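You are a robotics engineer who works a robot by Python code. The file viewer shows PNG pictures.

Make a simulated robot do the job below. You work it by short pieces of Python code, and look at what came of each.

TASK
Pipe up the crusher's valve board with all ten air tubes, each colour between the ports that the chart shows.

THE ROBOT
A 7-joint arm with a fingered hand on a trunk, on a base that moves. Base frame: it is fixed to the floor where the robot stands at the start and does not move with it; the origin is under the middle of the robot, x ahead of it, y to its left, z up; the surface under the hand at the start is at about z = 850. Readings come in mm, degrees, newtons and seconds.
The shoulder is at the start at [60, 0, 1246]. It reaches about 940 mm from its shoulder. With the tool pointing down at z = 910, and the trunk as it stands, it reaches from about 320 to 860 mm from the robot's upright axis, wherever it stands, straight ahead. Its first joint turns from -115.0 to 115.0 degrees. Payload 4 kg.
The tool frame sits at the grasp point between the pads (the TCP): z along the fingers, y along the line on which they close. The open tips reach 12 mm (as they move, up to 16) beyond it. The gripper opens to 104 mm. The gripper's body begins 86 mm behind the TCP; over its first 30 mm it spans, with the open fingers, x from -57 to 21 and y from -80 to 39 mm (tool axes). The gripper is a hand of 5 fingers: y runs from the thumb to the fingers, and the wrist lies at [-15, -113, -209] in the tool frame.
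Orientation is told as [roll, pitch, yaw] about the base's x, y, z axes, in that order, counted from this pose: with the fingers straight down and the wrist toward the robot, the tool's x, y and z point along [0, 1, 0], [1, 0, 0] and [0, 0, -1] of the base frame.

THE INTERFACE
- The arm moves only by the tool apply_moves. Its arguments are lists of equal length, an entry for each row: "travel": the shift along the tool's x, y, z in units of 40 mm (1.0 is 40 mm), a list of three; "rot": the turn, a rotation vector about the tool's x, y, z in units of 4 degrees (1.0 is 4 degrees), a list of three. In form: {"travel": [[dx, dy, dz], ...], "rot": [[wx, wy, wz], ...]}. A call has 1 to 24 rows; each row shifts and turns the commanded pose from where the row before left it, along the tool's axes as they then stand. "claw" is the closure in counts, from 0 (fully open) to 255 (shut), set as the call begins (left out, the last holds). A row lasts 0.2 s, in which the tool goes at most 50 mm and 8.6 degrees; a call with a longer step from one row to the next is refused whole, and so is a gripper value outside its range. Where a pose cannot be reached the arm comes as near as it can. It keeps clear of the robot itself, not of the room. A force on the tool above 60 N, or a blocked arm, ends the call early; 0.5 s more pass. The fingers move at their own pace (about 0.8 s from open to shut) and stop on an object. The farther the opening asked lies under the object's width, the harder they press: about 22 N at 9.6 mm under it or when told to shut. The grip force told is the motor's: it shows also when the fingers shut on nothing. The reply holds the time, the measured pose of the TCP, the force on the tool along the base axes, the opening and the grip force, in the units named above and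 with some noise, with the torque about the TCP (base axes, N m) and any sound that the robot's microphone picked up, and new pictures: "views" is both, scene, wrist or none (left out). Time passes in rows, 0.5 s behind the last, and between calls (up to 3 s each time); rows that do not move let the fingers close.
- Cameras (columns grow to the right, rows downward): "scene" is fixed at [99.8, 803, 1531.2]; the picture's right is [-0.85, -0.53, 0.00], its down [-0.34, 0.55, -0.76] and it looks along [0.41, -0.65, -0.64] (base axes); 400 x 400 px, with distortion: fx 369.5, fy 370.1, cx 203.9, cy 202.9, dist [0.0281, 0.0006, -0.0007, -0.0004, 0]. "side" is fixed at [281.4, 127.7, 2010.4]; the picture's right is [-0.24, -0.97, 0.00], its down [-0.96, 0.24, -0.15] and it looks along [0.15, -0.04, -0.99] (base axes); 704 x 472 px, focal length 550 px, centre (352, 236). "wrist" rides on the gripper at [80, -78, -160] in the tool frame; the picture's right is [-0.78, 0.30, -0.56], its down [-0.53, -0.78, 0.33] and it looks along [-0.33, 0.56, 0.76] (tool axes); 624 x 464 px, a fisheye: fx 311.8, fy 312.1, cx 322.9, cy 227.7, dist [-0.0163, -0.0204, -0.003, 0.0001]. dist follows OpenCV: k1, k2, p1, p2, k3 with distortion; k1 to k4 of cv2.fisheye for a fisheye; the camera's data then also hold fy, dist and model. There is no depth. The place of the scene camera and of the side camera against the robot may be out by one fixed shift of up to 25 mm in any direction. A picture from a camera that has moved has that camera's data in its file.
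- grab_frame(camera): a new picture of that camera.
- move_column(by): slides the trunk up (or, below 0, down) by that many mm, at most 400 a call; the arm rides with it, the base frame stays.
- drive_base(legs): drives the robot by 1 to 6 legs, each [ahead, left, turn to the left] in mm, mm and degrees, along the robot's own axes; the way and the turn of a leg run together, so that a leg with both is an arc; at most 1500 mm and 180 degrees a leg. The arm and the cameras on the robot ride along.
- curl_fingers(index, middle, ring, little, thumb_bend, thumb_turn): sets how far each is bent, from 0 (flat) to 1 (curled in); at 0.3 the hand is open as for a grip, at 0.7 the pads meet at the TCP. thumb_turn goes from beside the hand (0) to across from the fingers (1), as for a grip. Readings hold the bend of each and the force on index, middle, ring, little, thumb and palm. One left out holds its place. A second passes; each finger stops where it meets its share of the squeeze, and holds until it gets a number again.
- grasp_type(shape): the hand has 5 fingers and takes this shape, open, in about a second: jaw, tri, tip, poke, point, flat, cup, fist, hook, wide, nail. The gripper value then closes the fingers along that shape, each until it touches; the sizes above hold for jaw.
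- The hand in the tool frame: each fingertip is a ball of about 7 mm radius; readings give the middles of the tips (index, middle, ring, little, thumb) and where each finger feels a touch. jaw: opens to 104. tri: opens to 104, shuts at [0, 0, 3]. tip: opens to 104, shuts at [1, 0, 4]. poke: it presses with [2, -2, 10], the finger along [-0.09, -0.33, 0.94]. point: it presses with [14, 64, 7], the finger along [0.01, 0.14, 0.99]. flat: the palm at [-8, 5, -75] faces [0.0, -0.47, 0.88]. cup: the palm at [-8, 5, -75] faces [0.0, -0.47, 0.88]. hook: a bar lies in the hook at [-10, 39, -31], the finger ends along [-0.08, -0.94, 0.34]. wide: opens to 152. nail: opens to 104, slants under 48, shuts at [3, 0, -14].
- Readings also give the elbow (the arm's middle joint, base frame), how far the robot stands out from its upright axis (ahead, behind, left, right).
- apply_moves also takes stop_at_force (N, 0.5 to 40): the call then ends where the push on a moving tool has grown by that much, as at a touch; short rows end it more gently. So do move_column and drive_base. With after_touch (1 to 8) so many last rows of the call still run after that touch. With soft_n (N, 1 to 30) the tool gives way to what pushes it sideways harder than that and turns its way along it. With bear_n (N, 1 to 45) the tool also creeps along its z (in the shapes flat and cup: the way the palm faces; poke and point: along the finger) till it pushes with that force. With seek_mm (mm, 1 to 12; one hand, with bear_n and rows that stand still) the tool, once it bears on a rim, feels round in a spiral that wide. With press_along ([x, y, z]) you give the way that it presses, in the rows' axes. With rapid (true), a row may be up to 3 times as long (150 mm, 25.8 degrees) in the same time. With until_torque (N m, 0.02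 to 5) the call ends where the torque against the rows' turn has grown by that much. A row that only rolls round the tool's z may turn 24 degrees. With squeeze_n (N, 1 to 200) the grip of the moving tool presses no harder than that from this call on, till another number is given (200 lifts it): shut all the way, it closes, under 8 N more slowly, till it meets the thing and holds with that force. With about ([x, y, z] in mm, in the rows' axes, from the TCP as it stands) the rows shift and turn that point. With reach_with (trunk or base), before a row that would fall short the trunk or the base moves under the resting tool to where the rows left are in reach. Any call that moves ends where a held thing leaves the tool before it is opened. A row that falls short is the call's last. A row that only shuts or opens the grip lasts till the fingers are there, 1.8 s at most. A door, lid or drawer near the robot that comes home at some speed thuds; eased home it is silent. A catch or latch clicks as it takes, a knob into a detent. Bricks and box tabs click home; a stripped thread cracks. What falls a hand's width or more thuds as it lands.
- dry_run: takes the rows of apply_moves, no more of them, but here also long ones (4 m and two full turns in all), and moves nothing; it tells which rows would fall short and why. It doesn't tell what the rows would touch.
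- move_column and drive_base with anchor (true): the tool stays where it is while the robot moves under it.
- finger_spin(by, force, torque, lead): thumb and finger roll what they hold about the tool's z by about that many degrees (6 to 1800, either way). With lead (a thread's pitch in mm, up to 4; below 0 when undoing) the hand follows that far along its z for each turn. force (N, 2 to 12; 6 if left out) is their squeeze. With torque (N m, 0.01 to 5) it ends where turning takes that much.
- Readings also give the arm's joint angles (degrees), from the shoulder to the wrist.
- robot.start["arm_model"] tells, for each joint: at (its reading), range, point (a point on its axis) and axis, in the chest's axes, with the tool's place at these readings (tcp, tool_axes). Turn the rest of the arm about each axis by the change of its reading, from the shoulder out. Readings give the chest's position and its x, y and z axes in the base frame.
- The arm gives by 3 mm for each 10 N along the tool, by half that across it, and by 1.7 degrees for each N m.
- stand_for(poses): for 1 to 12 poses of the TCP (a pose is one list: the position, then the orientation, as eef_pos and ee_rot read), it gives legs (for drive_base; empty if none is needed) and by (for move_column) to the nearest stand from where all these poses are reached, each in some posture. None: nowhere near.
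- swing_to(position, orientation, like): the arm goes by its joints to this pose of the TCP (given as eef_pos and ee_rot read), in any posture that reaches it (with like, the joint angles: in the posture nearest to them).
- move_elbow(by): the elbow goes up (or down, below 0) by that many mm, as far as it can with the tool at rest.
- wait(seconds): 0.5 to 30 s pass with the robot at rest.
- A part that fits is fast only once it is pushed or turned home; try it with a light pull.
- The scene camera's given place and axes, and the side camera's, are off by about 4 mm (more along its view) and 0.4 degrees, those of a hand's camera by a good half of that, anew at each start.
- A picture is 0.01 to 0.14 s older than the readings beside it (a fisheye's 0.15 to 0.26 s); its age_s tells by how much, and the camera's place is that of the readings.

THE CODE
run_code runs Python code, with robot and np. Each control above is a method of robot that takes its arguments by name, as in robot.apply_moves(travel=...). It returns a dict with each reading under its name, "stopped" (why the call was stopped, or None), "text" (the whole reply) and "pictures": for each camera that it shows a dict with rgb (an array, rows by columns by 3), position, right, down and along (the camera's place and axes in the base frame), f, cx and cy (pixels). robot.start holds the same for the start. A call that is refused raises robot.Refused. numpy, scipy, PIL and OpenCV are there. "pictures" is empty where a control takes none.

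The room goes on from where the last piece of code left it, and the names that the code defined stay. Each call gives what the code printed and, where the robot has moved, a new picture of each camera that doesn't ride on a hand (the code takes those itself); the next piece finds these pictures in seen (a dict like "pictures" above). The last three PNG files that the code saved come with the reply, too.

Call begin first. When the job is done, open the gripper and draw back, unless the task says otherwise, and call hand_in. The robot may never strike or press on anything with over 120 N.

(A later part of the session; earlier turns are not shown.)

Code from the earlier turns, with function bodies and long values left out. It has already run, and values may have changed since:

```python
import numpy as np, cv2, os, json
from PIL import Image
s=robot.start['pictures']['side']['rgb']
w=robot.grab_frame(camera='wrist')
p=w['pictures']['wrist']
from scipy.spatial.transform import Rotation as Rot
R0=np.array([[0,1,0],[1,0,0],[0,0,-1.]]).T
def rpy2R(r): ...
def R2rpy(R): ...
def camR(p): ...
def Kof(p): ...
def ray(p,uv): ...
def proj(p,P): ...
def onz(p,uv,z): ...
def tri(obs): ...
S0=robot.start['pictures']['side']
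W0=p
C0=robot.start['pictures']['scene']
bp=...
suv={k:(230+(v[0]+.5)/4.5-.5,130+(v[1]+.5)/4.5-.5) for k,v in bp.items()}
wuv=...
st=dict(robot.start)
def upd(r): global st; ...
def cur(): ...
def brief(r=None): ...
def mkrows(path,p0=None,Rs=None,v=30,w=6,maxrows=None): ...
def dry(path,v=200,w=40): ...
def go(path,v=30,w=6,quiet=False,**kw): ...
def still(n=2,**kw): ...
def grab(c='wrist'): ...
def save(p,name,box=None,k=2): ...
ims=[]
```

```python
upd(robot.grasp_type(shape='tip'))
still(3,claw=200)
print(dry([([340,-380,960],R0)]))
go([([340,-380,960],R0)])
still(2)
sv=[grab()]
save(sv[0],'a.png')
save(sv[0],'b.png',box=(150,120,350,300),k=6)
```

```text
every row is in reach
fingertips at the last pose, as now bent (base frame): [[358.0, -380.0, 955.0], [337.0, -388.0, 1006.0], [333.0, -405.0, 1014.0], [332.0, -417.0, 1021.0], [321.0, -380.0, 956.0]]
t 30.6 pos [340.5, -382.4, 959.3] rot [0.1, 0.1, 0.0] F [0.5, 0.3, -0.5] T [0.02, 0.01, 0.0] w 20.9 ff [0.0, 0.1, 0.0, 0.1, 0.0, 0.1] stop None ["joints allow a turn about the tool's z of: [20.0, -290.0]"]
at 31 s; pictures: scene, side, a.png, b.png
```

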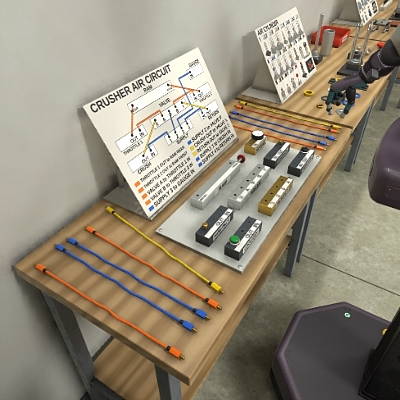

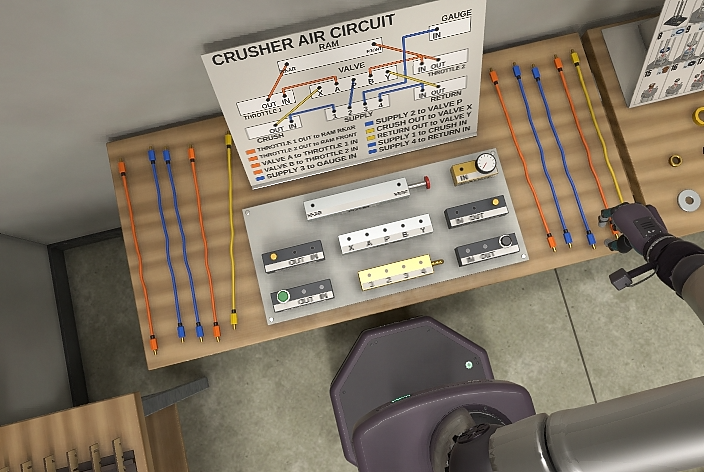

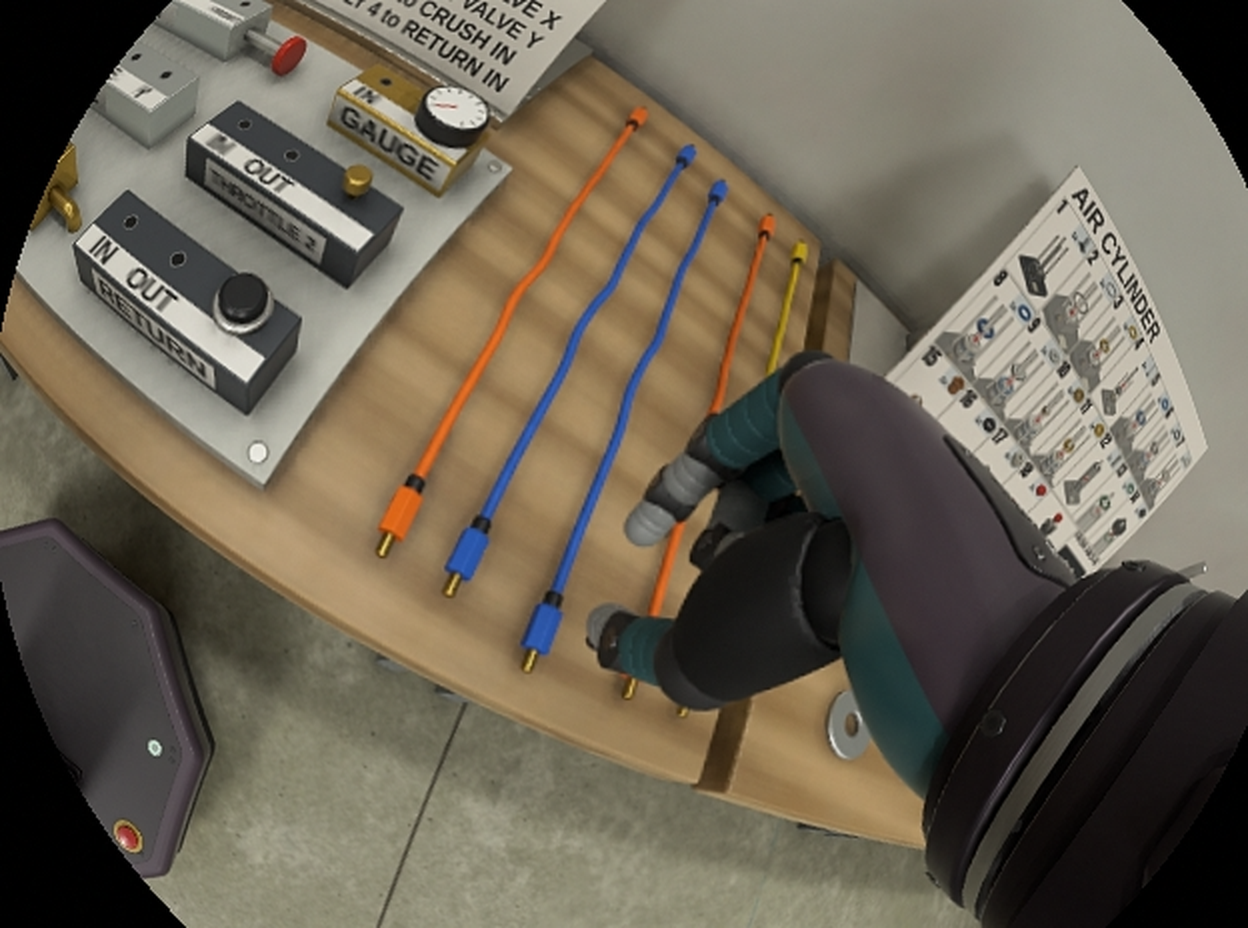

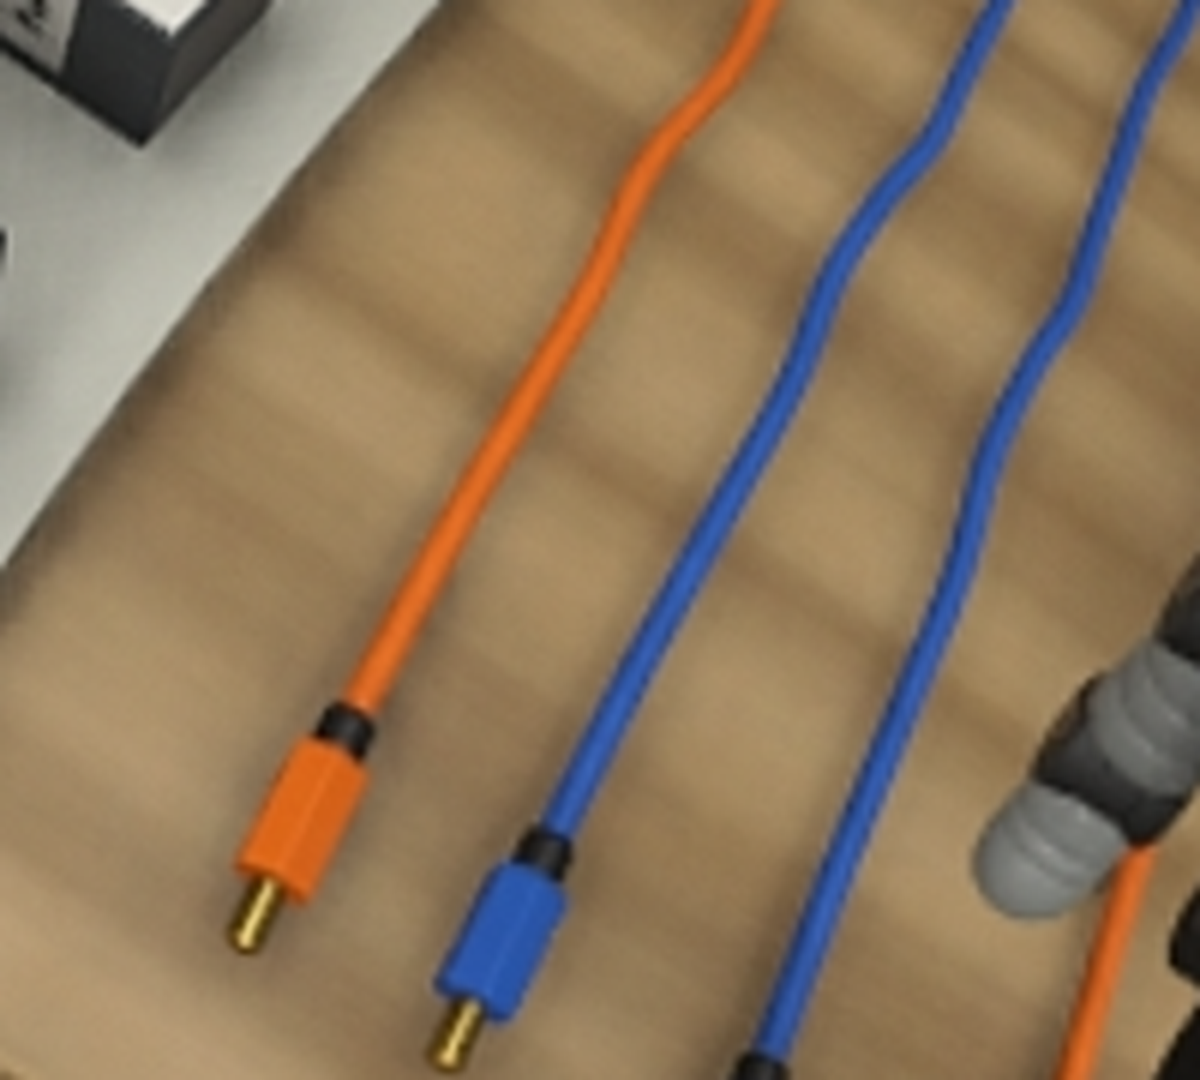

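```python
def Rz(a): return Rot.from_euler('z',a,degrees=True).as_matrix()
def Ry(a): return Rot.from_euler('y',a,degrees=True).as_matrix()
def Rx(a): return Rot.from_euler('x',a,degrees=True).as_matrix()
for i in range(4):
    brief(still(2))
    q=grab(); print(q['position'],q['along']*100, (q['position']-q['tcp'][0])@q['tcp'][1])
go([([400,-330,1000],R0)])
for P,yaw in [([440,-260,1000],0),([440,-140,1000],0),([440,-20,1000],0),([440,100,1000],0)]:
    print(dry([(P,Rz(yaw)@R0)]).split('\n')[0])
    go([(P,Rz(yaw)@R0)]); still(2); sv.append(grab()); print(st['joint angles'],st['elbow'],st['chest position'])
save(sv[1],'a.png');save(sv[3],'b.png');save(sv[4],'c.png')
```

```text
t 31.5 pos [339.7, -380.2, 958.8] rot [0.1, 0.0, 0.0] F [0.5, 0.5, 0.2] T [0.0, -0.01, 0.01] w 20.9 ff [0.0, 0.0, 0.0, 0.1, 0.0, 0.0] stop None ['mean force: [0.15, -0.37, -0.19]', "joints allow a turn about the tool's z of: [20.0, -290.0]"]
[ 262.6 -299.6 1118. ] [ 55.5 -33.3 -76.2] [  80.9  -77.1 -159.1]
t 32.0 pos [339.7, -380.1, 958.8] rot [0.1, 0.0, 0.0] F [0.1, 0.5, 0.0] T [0.02, 0.01, 0.01] w 20.9 ff [0.0, 0.0, 0.0, 0.0, 0.0, 0.0] stop None ['mean force: [-0.37, -0.14, -0.21]', "joints allow a turn about the tool's z of: [20.0, -290.0]"]
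[ 262.6 -299.6 1118. ] [ 55.5 -33.3 -76.2] [  80.8  -77.1 -159.1]
t 32.5 pos [339.7, -380.1, 958.8] rot [0.1, 0.0, 0.0] F [-0.2, -0.1, -0.4] T [0.01, -0.04, 0.01] w 20.9 ff [0.0, 0.0, 0.0, 0.0, 0.0, 0.0] stop None ['mean force: [-0.08, 0.45, 0.13]', "joints allow a turn about the tool's z of: [20.0, -290.0]"]
[ 262.6 -299.6 1118.1] [ 55.5 -33.3 -76.2] [  80.8  -77.1 -159.2]
t 33.0 pos [339.7, -380.1, 958.8] rot [0.1, 0.0, 0.0] F [0.0, -0.3, 0.4] T [0.01, -0.02, -0.03] w 20.9 ff [0.1, 0.1, 0.0, 0.0, 0.1, 0.0] stop None ['mean force: [-0.22, -0.05, 0.14]', "joints allow a turn about the tool's z of: [20.0, -290.0]"]
[ 262.6 -299.6 1118.1] [ 55.5 -33.3 -76.2] [  80.8  -77.1 -159.2]
t 34.3 pos [399.1, -332.2, 1001.2] rot [0.1, 0.1, 0.0] F [0.1, -0.2, 0.0] T [0.0, -0.02, 0.01] w 20.9 ff [0.1, 0.0, 0.0, 0.0, 0.1, 0.0] stop None ["joints allow a turn about the tool's z of: [10.0, -290.0]"]
every row is in reach
t 35.5 pos [440.2, -257.4, 1000.1] rot [-0.3, 0.0, -0.2] F [0.2, 0.4, -0.3] T [0.05, -0.05, -0.02] w 20.9 ff [0.0, 0.0, 0.1, 0.0, 0.1, 0.1] stop None ["joints allow a turn about the tool's z of: [0.0, -310.0]"]
[65.2, 41.0, 23.5, 114.0, -100.2, -12.6, 52.8] [157.9, -208.4, 1509.2] [2.5, -1.0, 1246.4]
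every row is in reach
t 37.4 pos [442.0, -139.9, 997.7] rot [-0.1, -0.1, 0.0] F [-0.3, -0.3, -0.1] T [0.0, 0.02, 0.03] w 20.9 ff [0.0, 0.1, 0.0, 0.1, 0.0, 0.0] stop None ["joints allow a turn about the tool's z of: [240.0, -10.0]"]
[41.1, 34.0, 12.3, 127.4, -44.4, -17.7, 13.7] [208.4, -128.2, 1534.6] [0.8, -0.1, 1244.5]
every row is in reach
t 39.5 pos [439.8, -20.6, 1001.5] rot [0.2, 0.4, -0.1] F [0.4, -0.7, -0.7] T [-0.03, -0.03, -0.03] w 20.9 ff [0.0, 0.0, 0.0, 0.0, 0.0, 0.1] stop None ["joints allow a turn about the tool's z of: [40.0, -30.0]"]
[9.7, 29.8, 1.8, 134.6, -12.0, -21.3, 4.3] [232.2, -30.0, 1548.5] [0.3, 1.5, 1246.7]
every row is in reach
t 42.1 pos [437.7, 101.7, 1000.3] rot [-0.2, 0.0, -0.2] F [-0.1, -0.2, -0.3] T [0.01, 0.01, 0.03] w 20.9 ff [0.0, 0.1, 0.1, 0.0, 0.0, 0.0] stop None ["joints allow a turn about the tool's z of: [20.0, -50.0]"]
[-25.5, 30.9, -8.3, 133.0, 22.3, -20.3, -3.7] [221.8, 76.7, 1545.6] [2.0, 1.3, 1245.7]
at 43 s; pictures: scene, side, a.png, b.png, c.png
```

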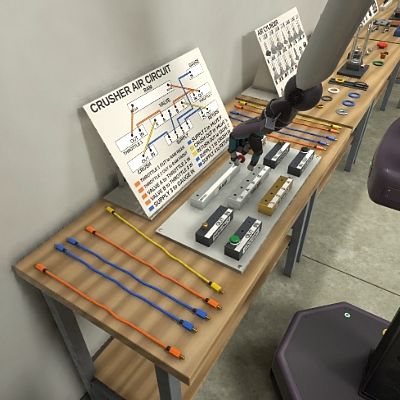

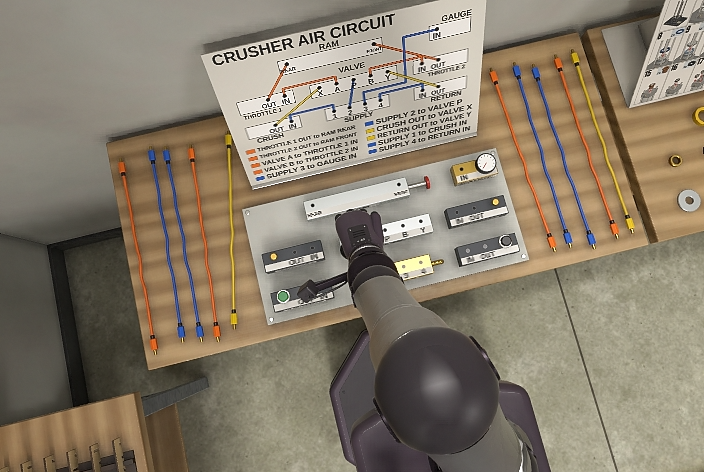

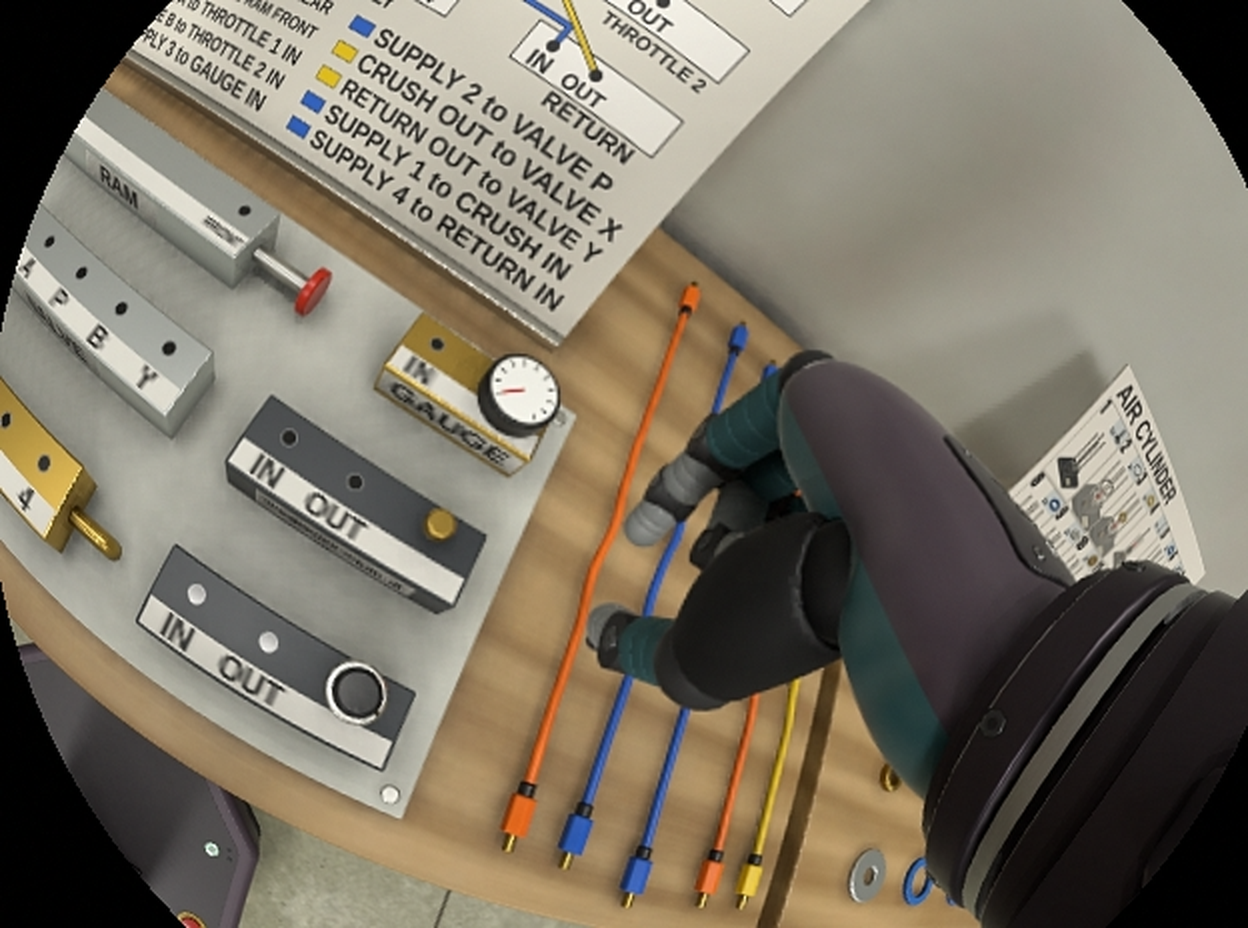

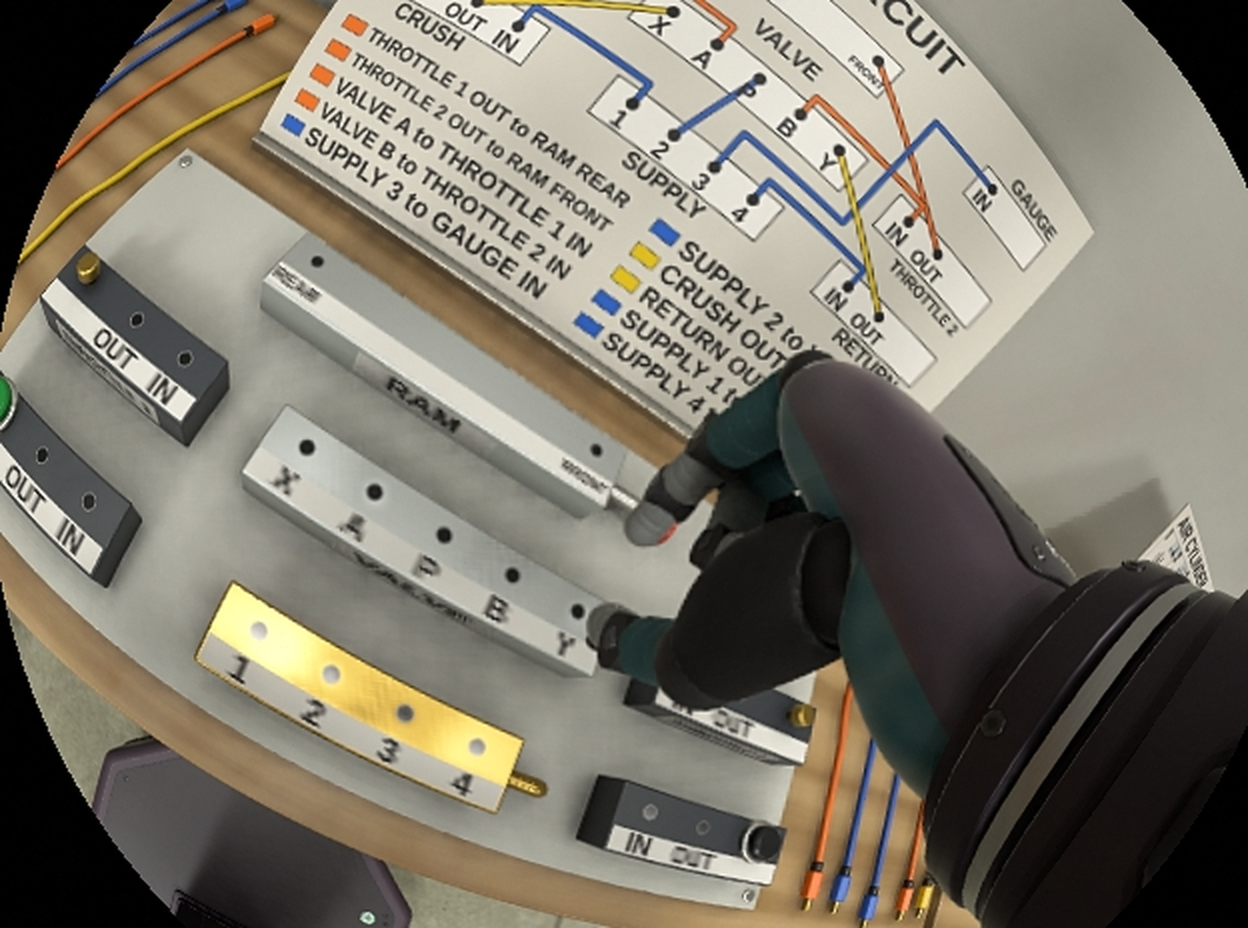

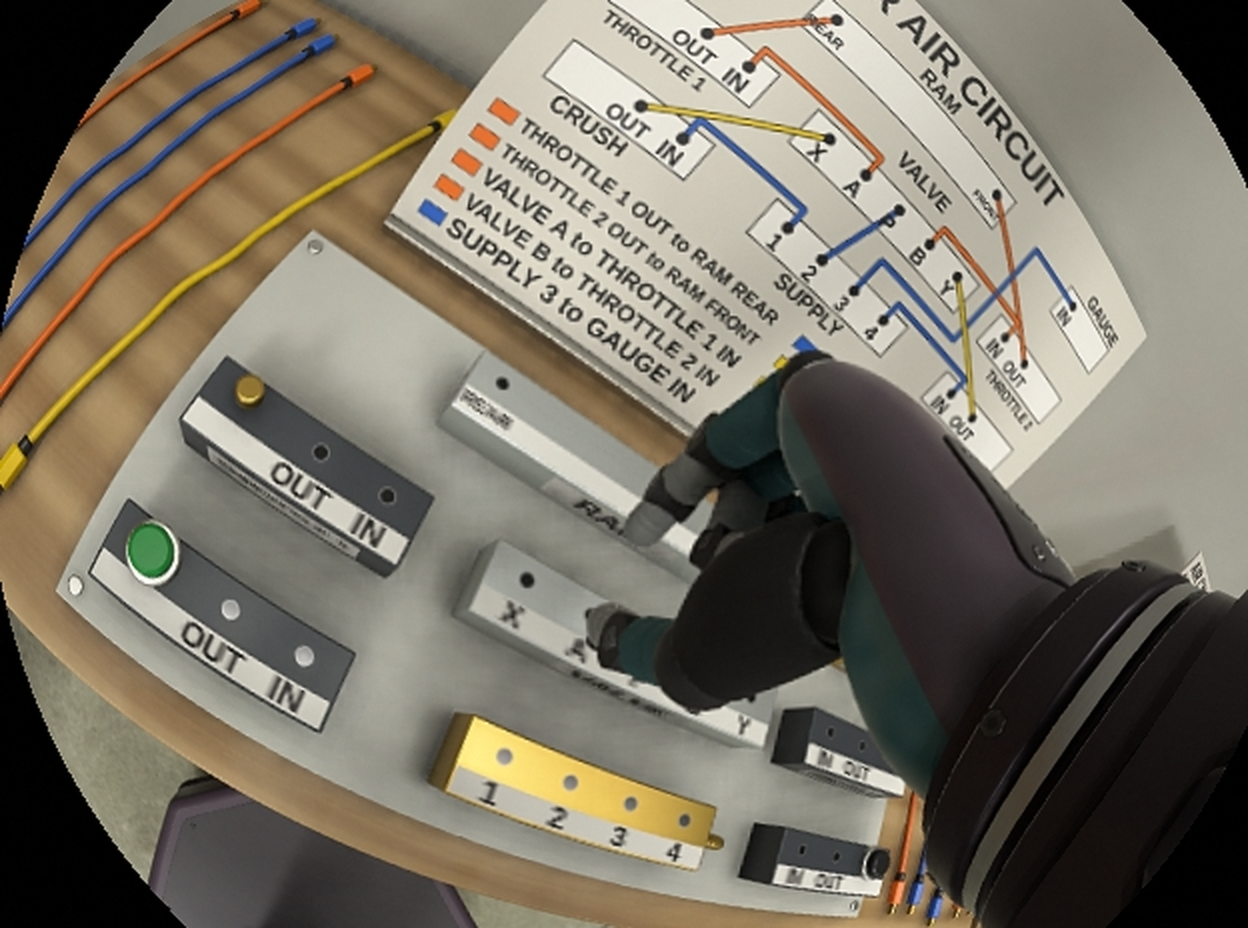

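```python
from scipy.optimize import least_squares
from scipy import ndimage as ndi
ports={k:onz(S0,v,900)[0] for k,v in suv.items()}
def blobc(p,X,rad=3.0,it=3,R=9):
    # centre of a port disc, found in a top-down rectified patch
    X=np.array(X,float).copy()
    g=np.arange(-R,R+.01,.25); gx,gy=np.meshgrid(g,g,indexing='ij')
    P=np.c_[gx.ravel()+X[0],gy.ravel()+X[1],np.full(gx.size,X[2])]
    uv=proj(p,P)
    if uv.min()<2 or uv[:,0].max()>621 or uv[:,1].max()>461: return None
    im=np.stack([ndi.map_coordinates(p['rgb'][...,c].astype(float),[uv[:,1],uv[:,0]],order=1).reshape(gx.shape) for c in range(3)],-1)
    best=None
    rr=np.hypot(gx,gy)
    k1=(rr<2.4).astype(float);k1/=k1.sum();k2=((rr>3.9)&(rr<5)).astype(float);k2/=k2.sum()
    sc=sum(cv2.filter2D(im[...,c],-1,k1-k2,borderType=cv2.BORDER_REPLICATE)**2 for c in range(3))**.5
    sc[rr>R-3.5]=0
    i=np.unravel_index(sc.argmax(),sc.shape)
    m=np.clip(sc-0.7*sc.max(),0,None)*(np.hypot(gx-gx[i],gy-gy[i])<3)
    cx,cy=(m*gx).sum()/m.sum(),(m*gy).sum()/m.sum()
    return proj(p,X+[cx,cy,0])[0],sc.max(),im,(cx,cy)
# hand mask from tool-fixed polygon (2x picture coordinates)
handpoly=np.array([[580,600],[615,520],[650,470],[700,410],[790,345],[850,350],[980,430],[1080,555],[1248,555],[1248,928],[915,928],[915,810],[835,680],[700,725],[590,675]])/2
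def inhand(uv): return cv2.pointPolygonTest(handpoly.astype(np.float32),(float(uv[0]),float(uv[1])),True)>-6
def collect(views,ports):
    obs=[]
    for i,p in enumerate(views):
        for k,X in ports.items():
            uv=proj(p,X)[0]
            if inhand(uv) or np.hypot(uv[0]-p['cx'],uv[1]-p['cy'])>295: continue
            d=p['position']-X
            if np.linalg.norm(d)>400 or d[2]/np.linalg.norm(d)<0.4: continue
            b=blobc(p,X)
            if b is None or b[1]<25: continue
            obs.append((i,k,b[0]))
    return obs
obs=collect(sv,ports)
for k in ports:
    o=[(sv[i],uv) for i,kk,uv in obs if kk==k]
    if len(o)>1:
        X,e=tri(o); print(k,X,np.round(e,1),ports[k])
    else: print(k,len(o))
```

```text
REAR [541.2 152.7 891.3] [0.5 0.7 0.4] [532.6 149.2 900. ]
FRONT [539.4 -32.5 893.1] [0.9 1.7 0.8] [532.2 -35.  900. ]
GIN [ 539.2 -165.8  892.7] [0.2 0.2] [ 531.5 -169.9  900. ]
X [452.5  94.5 895.7] [0.9 1.7 1.3] [446.7  92.9 900. ]
A [452.1  56.  896.3] [1.  1.1] [446.8  55.4 900. ]
P [452.1  19.2 895.7] [1.2 1.2] [446.7  17.4 900. ]
B [453.2 -18.7 892.8] [0.5 1.4 1.1] [446.6 -20.7 900. ]
Y [454.4 -55.7 890. ] [0. 0.] [446.2 -58.3 900. ]
T1OUT [454.7 209.5 893.1] [0.  0.1] [447.2 206.9 900. ]
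T1IN [448.7 170.8 897.4] [4.5 4.7] [446.9 170.2 900. ]
T2IN [ 442.1 -137.9  902. ] [4.5 2.8 2.3] [ 445.9 -135.5  900. ]
T2OUT [ 445.5 -172.   900.6] [2.8 3.1] [ 446.1 -172.6  900. ]
COUT 1
CIN [361.5 170.4 892.3] [0.1 0.1] [365.  170.1 900. ]
S1 [363.   75.  897.9] [2.2 2. ] [365.   71.3 900. ]
S2 [361.8  37.4 893.4] [2.4 1.6 2.8] [364.8  35.6 900. ]
S3 [360.9   1.7 896.1] [1.7 1.9 0.9] [364.6  -0.2 900. ]
S4 [360.4 -34.6 904.5] [1.5 2.6 1.5] [364.4 -36.  900. ]
RIN [ 362.1 -135.1  895.1] [2.  2.  2.9 0.8] [ 364.2 -135.3  900. ]
ROUT [ 360.9 -173.2  902. ] [1.8 3.  1.2 1.4] [ 364.3 -172.1  900. ]
at 43 s; pictures: none, as the robot has not moved
```

```python
AM=robot.start['arm_model']
q0=np.array(AM['at']);QR=np.array(AM['range']);PT=np.array(AM['point']);AX=np.array(AM['axis']);AX/=np.linalg.norm(AX,axis=1,keepdims=True)
TCP0=np.array(AM['tcp']);TR0=np.array(AM['tool_axes']).T
def rodr(a,t):
    K=np.array([[0,-a[2],a[1]],[a[2],0,-a[0]],[-a[1],a[0],0]]);return np.eye(3)+np.sin(t)*K+(1-np.cos(t))*K@K
def fk(q,full=False):
    R=np.eye(3);t=np.zeros(3);pts=[];axs=[]
    for i in range(7):
        pts.append(R@PT[i]+t);axs.append(R@AX[i])
        Ri=rodr(AX[i],np.radians(q[i]-q0[i]))
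        t=t+R@(PT[i]-Ri@PT[i]);R=R@Ri
    if full: return R@TCP0+t,R@TR0,np.array(pts),np.array(axs)
    return R@TCP0+t,R@TR0
p_,R_,pts,axs=fk(st['joint angles'],True)
print(p_+st['chest position'],st['eef_pos'],R2rpy(R_));print(pts+st['chest position']);print((pts-p_)@R_)
def Rtool(tipdir,ydir,a):
    # tool axes so that plug axis u=(sin a,0,cos a) points along tipdir, tool y along ydir
    t=np.array(tipdir,float);t/=np.linalg.norm(t);y=np.array(ydir,float);y-=t*(y@t);y/=np.linalg.norm(y)
    n=np.cross(y,t);a=np.radians(a)
    z=np.cos(a)*t-np.sin(a)*n;x=np.sin(a)*t+np.cos(a)*n
    return np.c_[x,y,z]
for nm,P,R in [('A pick near',[340,-322,856],Rtool([-1,0,0],[0,1,0],55)),('A ins',[450,-170,905],Rtool([0,0,-1],[0,1,0],55)),
               ('C pick near',[340,-322,856],Rtool([-1,0,0],[0,-1,0],-40)),('C ins',[450,-170,905],Rtool([0,0,-1],[0,-1,0],-40)),
               ('A ins side',[450,-170,905],Rtool([0,0,-1],[1,0,0],55)),('C ins side',[450,-170,905],Rtool([0,0,-1],[1,0,0],-40)),
               ('A pick far',[725,-310,856],Rtool([1,0,0],[0,-1,0],55)),('C pick far',[725,-310,856],Rtool([1,0,0],[0,1,0],-40))]:
    print(nm,R2rpy(R),'wrist',P+R@[-15,-113,-209],'cam',P+R@[80,-78,-160],robot.stand_for(poses=[list(map(float,P))+R2rpy(R).tolist()])['text'])
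```

```text
[ 439.2  101.5 1002.5] [437.6, 101.0, 1000.8] [-0.1 -0.1 -0. ]
[[  61.5    1.9 1145.8]
 [  61.4    2.  1245.8]
 [ 110.1   25.3 1336. ]
 [ 223.5   79.5 1546.2]
 [ 256.    81.9 1439.1]
 [ 325.2   86.9 1211.4]
 [ 367.4   86.8 1155.6]]
[[-100.  -377.3 -144.1]
 [-100.1 -377.2 -244.1]
 [ -76.8 -328.3 -334.2]
 [ -22.9 -214.4 -544.2]
 [ -20.3 -182.1 -437. ]
 [ -14.9 -113.6 -209.2]
 [ -14.9  -71.4 -153.3]]
A pick near [35.  0. 90.] wrist [ 472.2 -435.  1018.6] cam [ 366.2 -400.  1033. ] legs: [[75.0, -75.0, 0.0]]
by: 0.0
A ins [-55.   0.  90.] wrist [ 287.4 -283.  1037.2] cam [ 273.  -248.   931.2] legs: []
by: 0.0
C pick near [-50.   0. -90.] wrist [ 490.5 -209.  1001.8] cam [ 514.  -244.   897.6] legs: []
by: 0.0
C ins [ 40.   0. -90.] wrist [ 304.2  -57.  1055.5] cam [ 408.4  -92.  1079. ] legs: []
by: 0.0
A ins side [-55.   0.   0.] wrist [ 337.    -7.4 1037.2] cam [372.    7.  931.2] legs: []
by: 0.0
C ins side [40.  0.  0.] wrist [ 337.  -315.8 1055.5] cam [ 372.  -211.6 1079. ] legs: []
by: 0.0
A pick far [ 35.   0. -90.] wrist [ 592.8 -197.  1018.6] cam [ 698.8 -232.  1033. ] legs: [[75.0, 0.0, 0.0]]
by: 0.0
C pick far [-50.   0.  90.] wrist [ 574.5 -423.  1001.8] cam [ 551.  -388.   897.6] legs: [[75.0, -150.0, 0.0]]
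by: -100.0
at 43 s; pictures: scene, side
```

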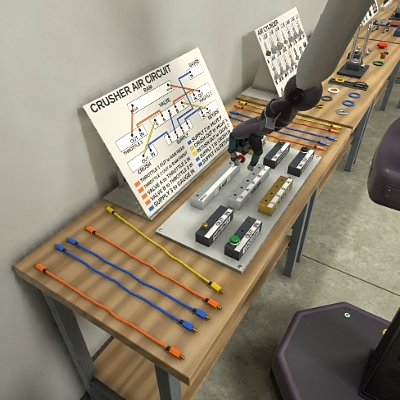

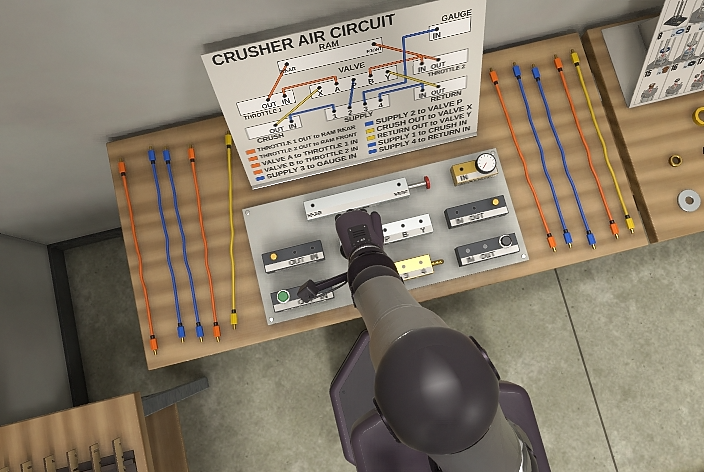

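```python
def settle(n=2): return still(n)
def goto(P,R=None,v=30,w=6,fix=True,quiet=True,**kw):
    if R is None: R=cur()[1]
    r=go([(P,R)],v=v,w=w,quiet=True,**kw)
    if r['stopped']: return r
    still(1)
    if fix:
        p,Rc=cur()
        if np.linalg.norm(p-P)>0.5 or Rot.from_matrix(Rc.T@R).magnitude()>np.radians(.3):
            if np.linalg.norm(p-P)>12: print('far off',p,P); brief(); return st
            go([(P,R)],quiet=True); still(1)
    if not quiet: brief()
    return st
for P,rpy in [([440,150,1000],[0,0,35]),([450,120,1000],[-30,0,0]),([450,60,1000],[30,0,-10]),([450,0,1000],[0,0,-45]),([450,-100,1000],[25,0,-60]),([440,-160,1000],[0,15,-20]),([450,-140,1000],[-30,0,20]),([450,-60,1010],[-25,0,60])]:
    R=rpy2R(rpy)
    d=dry([(P,R)]).split('\n')[0]
    if not d.startswith('every'): print(P,rpy,d); continue
    goto(P,R); still(1); sv.append(grab()); print(st['eef_pos'],st['ee_rot'],st['joint angles'],st['contact_force'])
save(sv[-1],'a.png');save(sv[-4],'b.png')
```

```text
[440.3, 150.1, 1000.2] [0.1, 0.3, 35.2] [1.2, 33.5, 16.7, 128.2, -21.9, -15.4, -2.2] [0.0, -0.2, 0.1]
[448.3, 118.4, 1001.5] [-29.7, 0.1, 0.0] [-88.9, 67.0, -63.9, 120.2, 47.6, 13.5, -3.7] [-0.3, 0.3, 0.1]
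[449.0, 60.0, 999.3] [30.0, 0.0, -10.2] [23.2, 39.3, 16.1, 135.0, -28.6, -35.1, 35.8] [0.5, -0.5, -0.2]
[450.7, 0.4, 1001.2] [-0.2, 0.0, -44.7] [-61.1, 50.6, -55.7, 127.9, 73.9, 5.9, -4.4] [-0.2, -0.1, -0.1]
[449.4, -99.6, 999.4] [25.0, -0.3, -59.8] [6.0, 36.0, -6.4, 137.1, 18.1, -36.0, 39.6] [-0.8, -0.3, 1.2]
[439.2, -160.8, 998.7] [-0.1, 15.3, -20.0] [35.2, 33.6, 10.8, 118.6, -26.0, 7.2, 17.8] [0.0, 0.0, -0.5]
[449.6, -140.1, 1000.6] [-29.9, 0.2, 19.7] [-6.2, 38.9, -28.4, 134.0, -22.3, -39.3, -15.2] [0.1, -0.2, -0.1]
[449.9, -58.0, 1010.1] [-25.0, -0.2, 60.2] [3.7, 35.1, -22.7, 130.1, -72.3, -47.5, -8.5] [0.7, 0.1, 0.3]
at 75 s; pictures: scene, side, a.png, b.png
```

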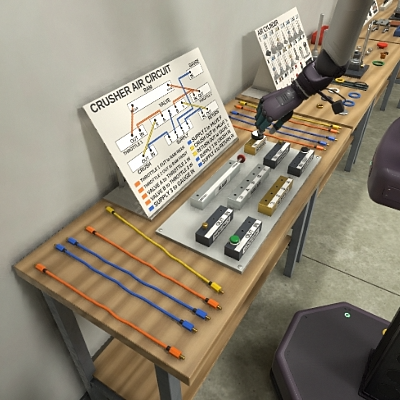

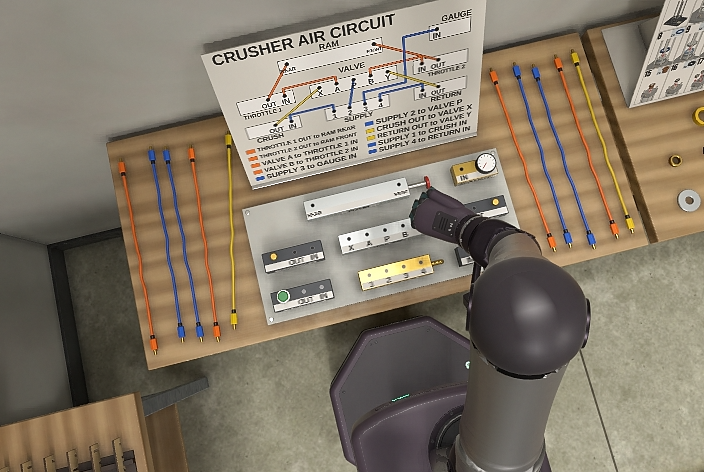

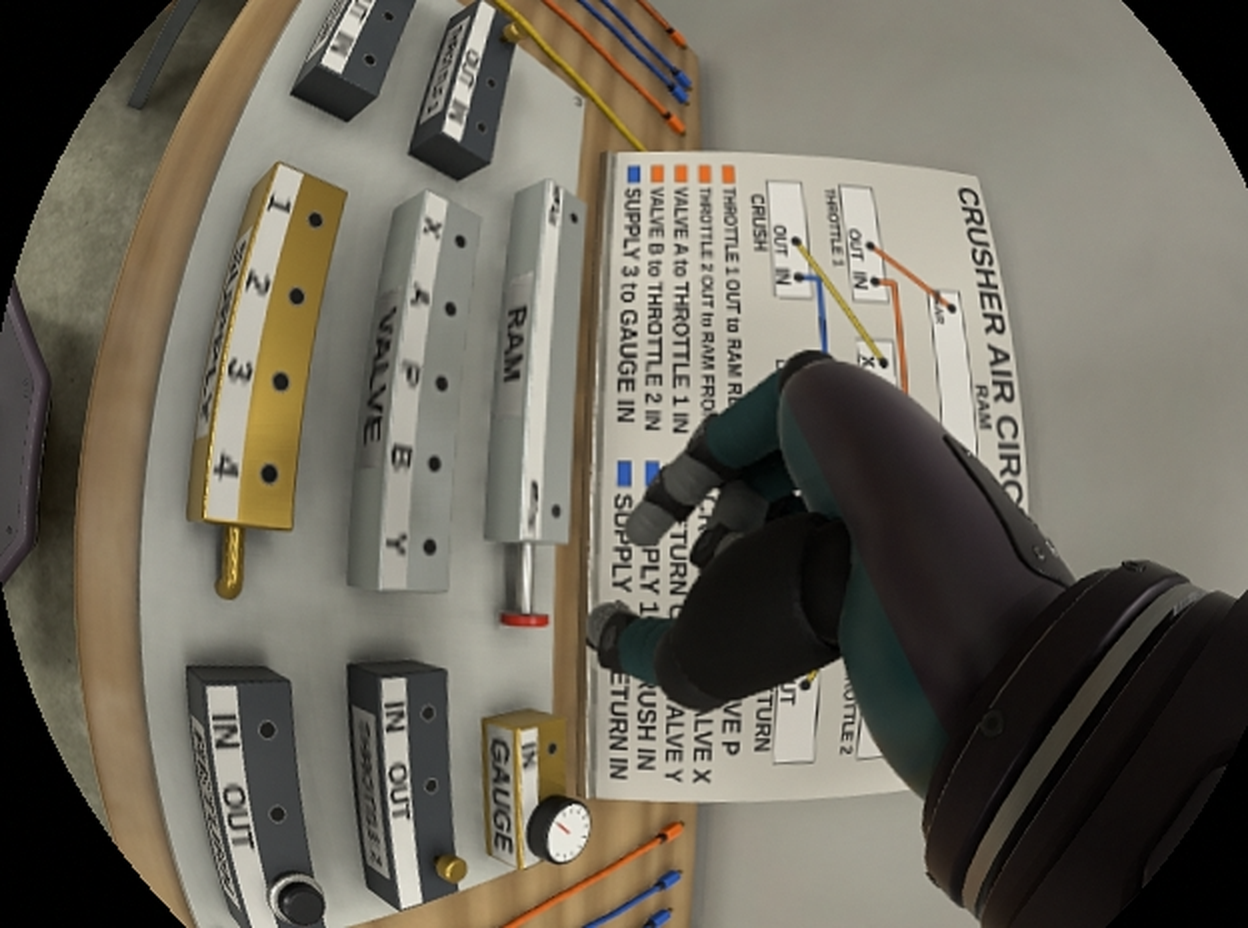

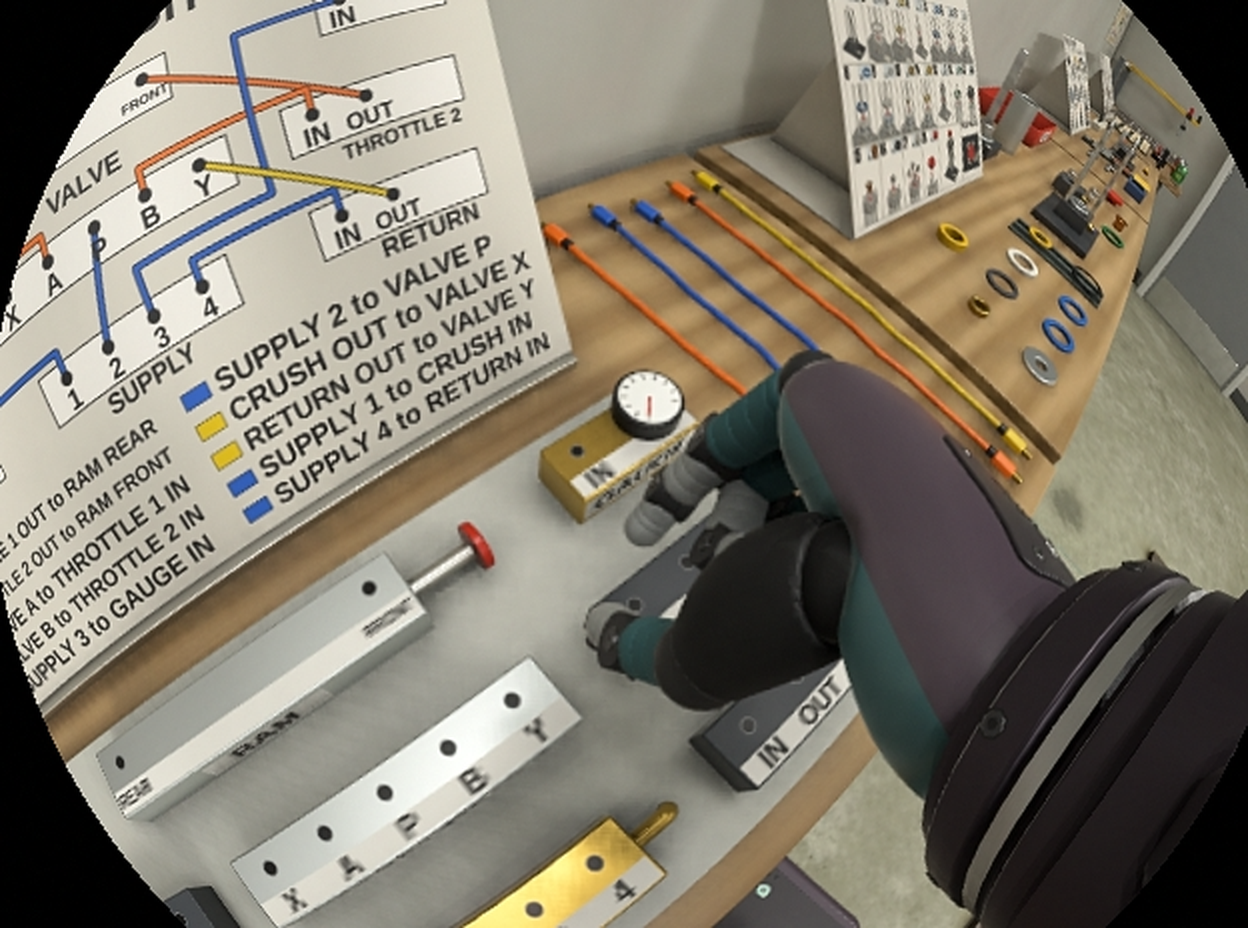

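```python
rowx={0:361.5,1:452.5,2:539.5}
ports={k:np.array([rowx[int(round((X[0]-365)/83))],X[1]+2,893.]) for k,X in ports.items()}
names=list(ports)
def corr(p,c):
    q=dict(p);R=camR(p);q['position']=p['position']+R@c[:3];R2=R@Rot.from_rotvec(c[3:6],degrees=True).as_matrix()
    q['right'],q['down'],q['along']=R2.T
    return q
cc=np.zeros(6)
for it in range(3):
    vs=[corr(p,cc) for p in sv]
    obs=collect(vs,ports)
    def res(x):
        c=x[:6];X=x[6:].reshape(-1,3);vs=[corr(p,c) for p in sv]
        return np.concatenate([proj(vs[i],X[names.index(k)])[0]-uv for i,k,uv in obs])
    s_=least_squares(res,np.r_[cc,np.array([ports[k] for k in names]).ravel()],loss='soft_l1',f_scale=.5)
    cc=s_.x[:6];ports={k:s_.x[6:].reshape(-1,3)[i] for i,k in enumerate(names)}
    e=np.linalg.norm(s_.fun.reshape(-1,2),axis=1);print(len(obs),np.round(cc,2).tolist(),np.median(e),e.max())
for k in names: print(k,ports[k],sum(o[1]==k for o in obs))
E=s_.fun.reshape(-1,2)
for i in range(len(sv)):
    m=np.array([o[0]==i for o in obs]);print(i,m.sum(),np.round(np.median(E[m],0),2).tolist(),np.round(np.median(e[m]),2))
```

```text
150 [1.5, 0.61, -3.81, 0.04, -0.11, 0.17] 0.6531540505408961 9.075894867638551
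151 [0.94, 0.14, -4.68, -0.07, 0.03, 0.22] 0.6469155002281299 6.607765733914595
151 [0.55, -0.28, -4.65, -0.13, 0.09, 0.2] 0.5829629396603534 6.65619007580547
REAR [541.1 154.2 893.1] 6
FRONT [541.7 -29.6 891.9] 9
GIN [ 541.2 -164.4  892.6] 8
X [455.5  98.3 892.8] 9
A [455.5  60.3 892.5] 9
P [455.5  22.4 892.6] 9
B [455.5 -15.6 892.3] 10
Y [455.7 -53.7 891.9] 7
T1OUT [455.6 211.9 892.6] 6
T1IN [455.1 174.8 893.1] 7
T2IN [ 455.3 -130.6  892.3] 6
T2OUT [ 455.4 -167.5  892.1] 5
COUT [355.3 210.7 893.1] 4
CIN [353.  170.4 893.5] 6
S1 [357.5  76.8 893. ] 7
S2 [352.2  40.7 892.8] 9
S3 [357.5   3.9 893.3] 8
S4 [357.9 -32.6 892.1] 10
RIN [ 353.1 -135.3  892. ] 8
ROUT [ 355.1 -168.2  892.9] 8
0 5 [0.13, 1.43] 1.43
1 8 [-0.1, -0.99] 1.0
2 14 [0.02, -0.07] 0.18
3 15 [0.42, 0.54] 0.77
4 10 [-0.64, -0.72] 1.0
5 12 [-0.23, 0.05] 0.27
6 13 [0.32, -0.33] 0.55
7 10 [0.19, 0.42] 0.5
8 12 [-0.14, -0.46] 0.52
9 10 [0.68, 0.35] 0.8
10 13 [-0.81, -0.19] 0.93
11 11 [-0.02, 0.31] 0.45
12 18 [0.14, 0.03] 0.3
at 75 s; pictures: none, as the robot has not moved
```

```python
def ortho(p,x0,x1,y0,y1,z,res=.5):
    xs=np.arange(x1,x0,-res);ys=np.arange(y1,y0,-res);gx,gy=np.meshgrid(xs,ys,indexing='ij')
    uv=proj(p,np.c_[gx.ravel(),gy.ravel(),np.full(gx.size,z)]).astype(np.float32)
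    return cv2.remap(p['rgb'],uv[:,0].reshape(gx.shape),uv[:,1].reshape(gx.shape),cv2.INTER_CUBIC)
def grid(im,x1,y1,res,step=50):
    im=im.copy()
    for x in np.arange(np.floor(x1/step)*step,x1-im.shape[0]*res,-step):
        r=int(round((x1-x)/res));cv2.line(im,(0,r),(12,r),(255,255,255),1);cv2.putText(im,str(int(x)),(14,r+4),0,.4,(255,255,255),1)
        for y in np.arange(np.floor(y1/step)*step,y1-im.shape[1]*res,-step):
            cv2.drawMarker(im,(int(round((y1-y)/res)),r),(255,255,255),cv2.MARKER_CROSS,5,1)
    for y in np.arange(np.floor(y1/step)*step,y1-im.shape[1]*res,-step):
        c=int(round((y1-y)/res));cv2.line(im,(c,0),(c,12),(255,255,255),1);cv2.putText(im,str(int(y)),(c-12,24),0,.4,(255,255,255),1)
    return im
ims=[grid(ortho(corr(sv[i],cc),320,580,-260,300,892.5),580,300,.5) for i in (3,12)]
save(np.vstack(ims),'a.png',k=1)
```

```text
at 75 s; pictures: a.png
```

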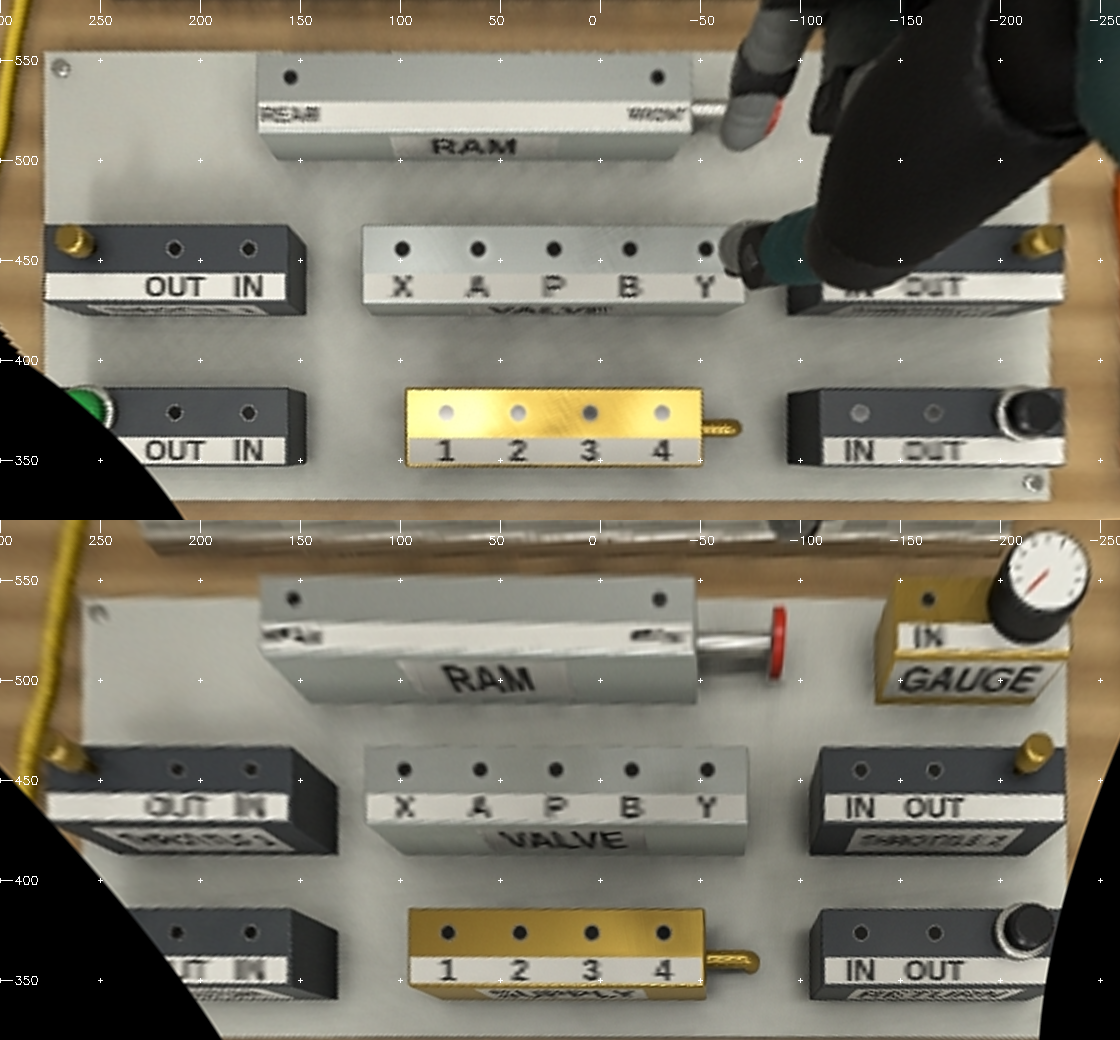

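```python
for k,y in dict(COUT=212,CIN=175,S1=76.5,S2=40.5,S3=4.5,S4=-31.5,RIN=-130.5,ROUT=-167.5).items(): ports[k]=np.array([373.7,y,892.5])
for it in range(2):
    vs=[corr(p,cc) for p in sv]
    obs=collect(vs,ports)
    s_=least_squares(res,np.r_[cc,np.array([ports[k] for k in names]).ravel()],loss='soft_l1',f_scale=.5)
    cc=s_.x[:6];ports={k:s_.x[6:].reshape(-1,3)[i] for i,k in enumerate(names)}
    e=np.linalg.norm(s_.fun.reshape(-1,2),axis=1);print(len(obs),np.round(cc,2).tolist(),np.median(e),e.max())
oi=np.array([o[0] for o in obs]);ok=np.array([names.index(o[1]) for o in obs]);ouv=np.array([o[2] for o in obs]);n=len(sv)
def res2(x):
    c=x[:6];X=x[6:66].reshape(-1,3);D=x[66:].reshape(n,6);out=np.zeros_like(ouv)
    for i in range(n):
        out[oi==i]=proj(corr(corr(sv[i],c),D[i]),X[ok[oi==i]])-ouv[oi==i]
    return np.r_[out.ravel()/.15,(D/[.7,.7,.7,.12,.12,.12]).ravel(),c/[2.5,2.5,2.5,.3,.3,.3]]
s2=least_squares(res2,np.r_[s_.x,np.zeros(6*n)],loss='soft_l1',f_scale=2)
cc=s2.x[:6];ports={k:s2.x[6:66].reshape(-1,3)[i] for i,k in enumerate(names)}
print(np.round(cc,2).tolist(),np.median(np.abs(s2.fun[:2*len(obs)]))*.15)
print(np.round(s2.x[66:].reshape(n,6),2).tolist())
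for k in names: print(k,ports[k])
PP=np.array([ports[k] for k in names])
sc_=least_squares(lambda c:np.r_[(proj(corr(S0,c),PP)-np.array([suv[k] for k in names])).ravel()/.2,c/[12,12,12,.4,.4,.4]],np.zeros(6))
cs=sc_.x;print('side',cs,np.abs(sc_.fun[:40]).max()*.2, corr(S0,cs)['position']-S0['position'])
for i in (0,5,12):
    q=corr(sv[i],cc);p_,R_=sv[i]['tcp'];print((q['position']-p_)@R_)
```

```text
148 [0.94, -0.38, -4.66, -0.13, 0.02, 0.18] 0.5877822509173936 2.764315692369588
149 [0.94, -0.37, -4.64, -0.13, 0.01, 0.18] 0.5831671221352759 2.7526916974295226
[-0.46, -0.92, -3.93, -0.14, 0.13, 0.13] 0.07796524953815265
[[0.35, 1.04, -0.61, -0.02, 0.05, -0.01], [-0.55, -0.8, 1.13, 0.14, -0.08, 0.07], [0.3, -0.09, 0.36, 0.04, -0.08, -0.01], [0.42, 0.19, -0.56, -0.06, 0.07, -0.02], [-1.1, -1.01, 0.97, -0.12, 0.04, 0.05], [-0.14, 0.44, -0.34, 0.08, 0.04, -0.02], [-0.15, 0.19, 0.93, 0.1, -0.03, 0.01], [0.38, 0.24, 0.15, -0.03, -0.08, -0.15], [-0.47, 0.19, 0.98, -0.01, -0.08, 0.03], [0.37, 0.13, -0.64, -0.17, 0.05, 0.06], [-0.45, -0.34, -1.27, -0.02, -0.02, 0.09], [0.51, -0.39, -0.54, 0.01, 0.01, -0.14], [0.26, 0.06, -0.62, 0.02, 0.14, 0.03]]
REAR [541.6 154.6 892.1]
FRONT [541.9 -29.  891.8]
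GIN [ 541.8 -163.5  892. ]
X [456.   98.9 892. ]
A [456.1  60.9 891.8]
P [456.1  23.  891.8]
B [456.2 -15.  891.6]
Y [456.2 -52.9 891.6]
T1OUT [455.8 212.3 892.4]
T1IN [455.6 175.5 892.5]
T2IN [ 456.  -129.8  891.9]
T2OUT [ 456.  -166.6  891.9]
COUT [373.8 212.  893.3]
CIN [374.  175.5 892.4]
S1 [374.3  76.9 892.1]
S2 [374.3  40.9 892. ]
S3 [374.2   5.  891.8]
S4 [374.3 -31.  891.9]
RIN [ 373.8 -129.8  892.1]
ROUT [ 373.8 -166.6  892.3]
side [-5.2 -4.2  9.9  0.1 -0.1 -0.2] 0.2885441912433464 [ 6.8  3.6 -9.1]
[  82.9  -78.7 -162.2]
[  83.4  -79.4 -162.3]
[  83.5  -79.8 -161.7]
at 75 s; pictures: none, as the robot has not moved
```

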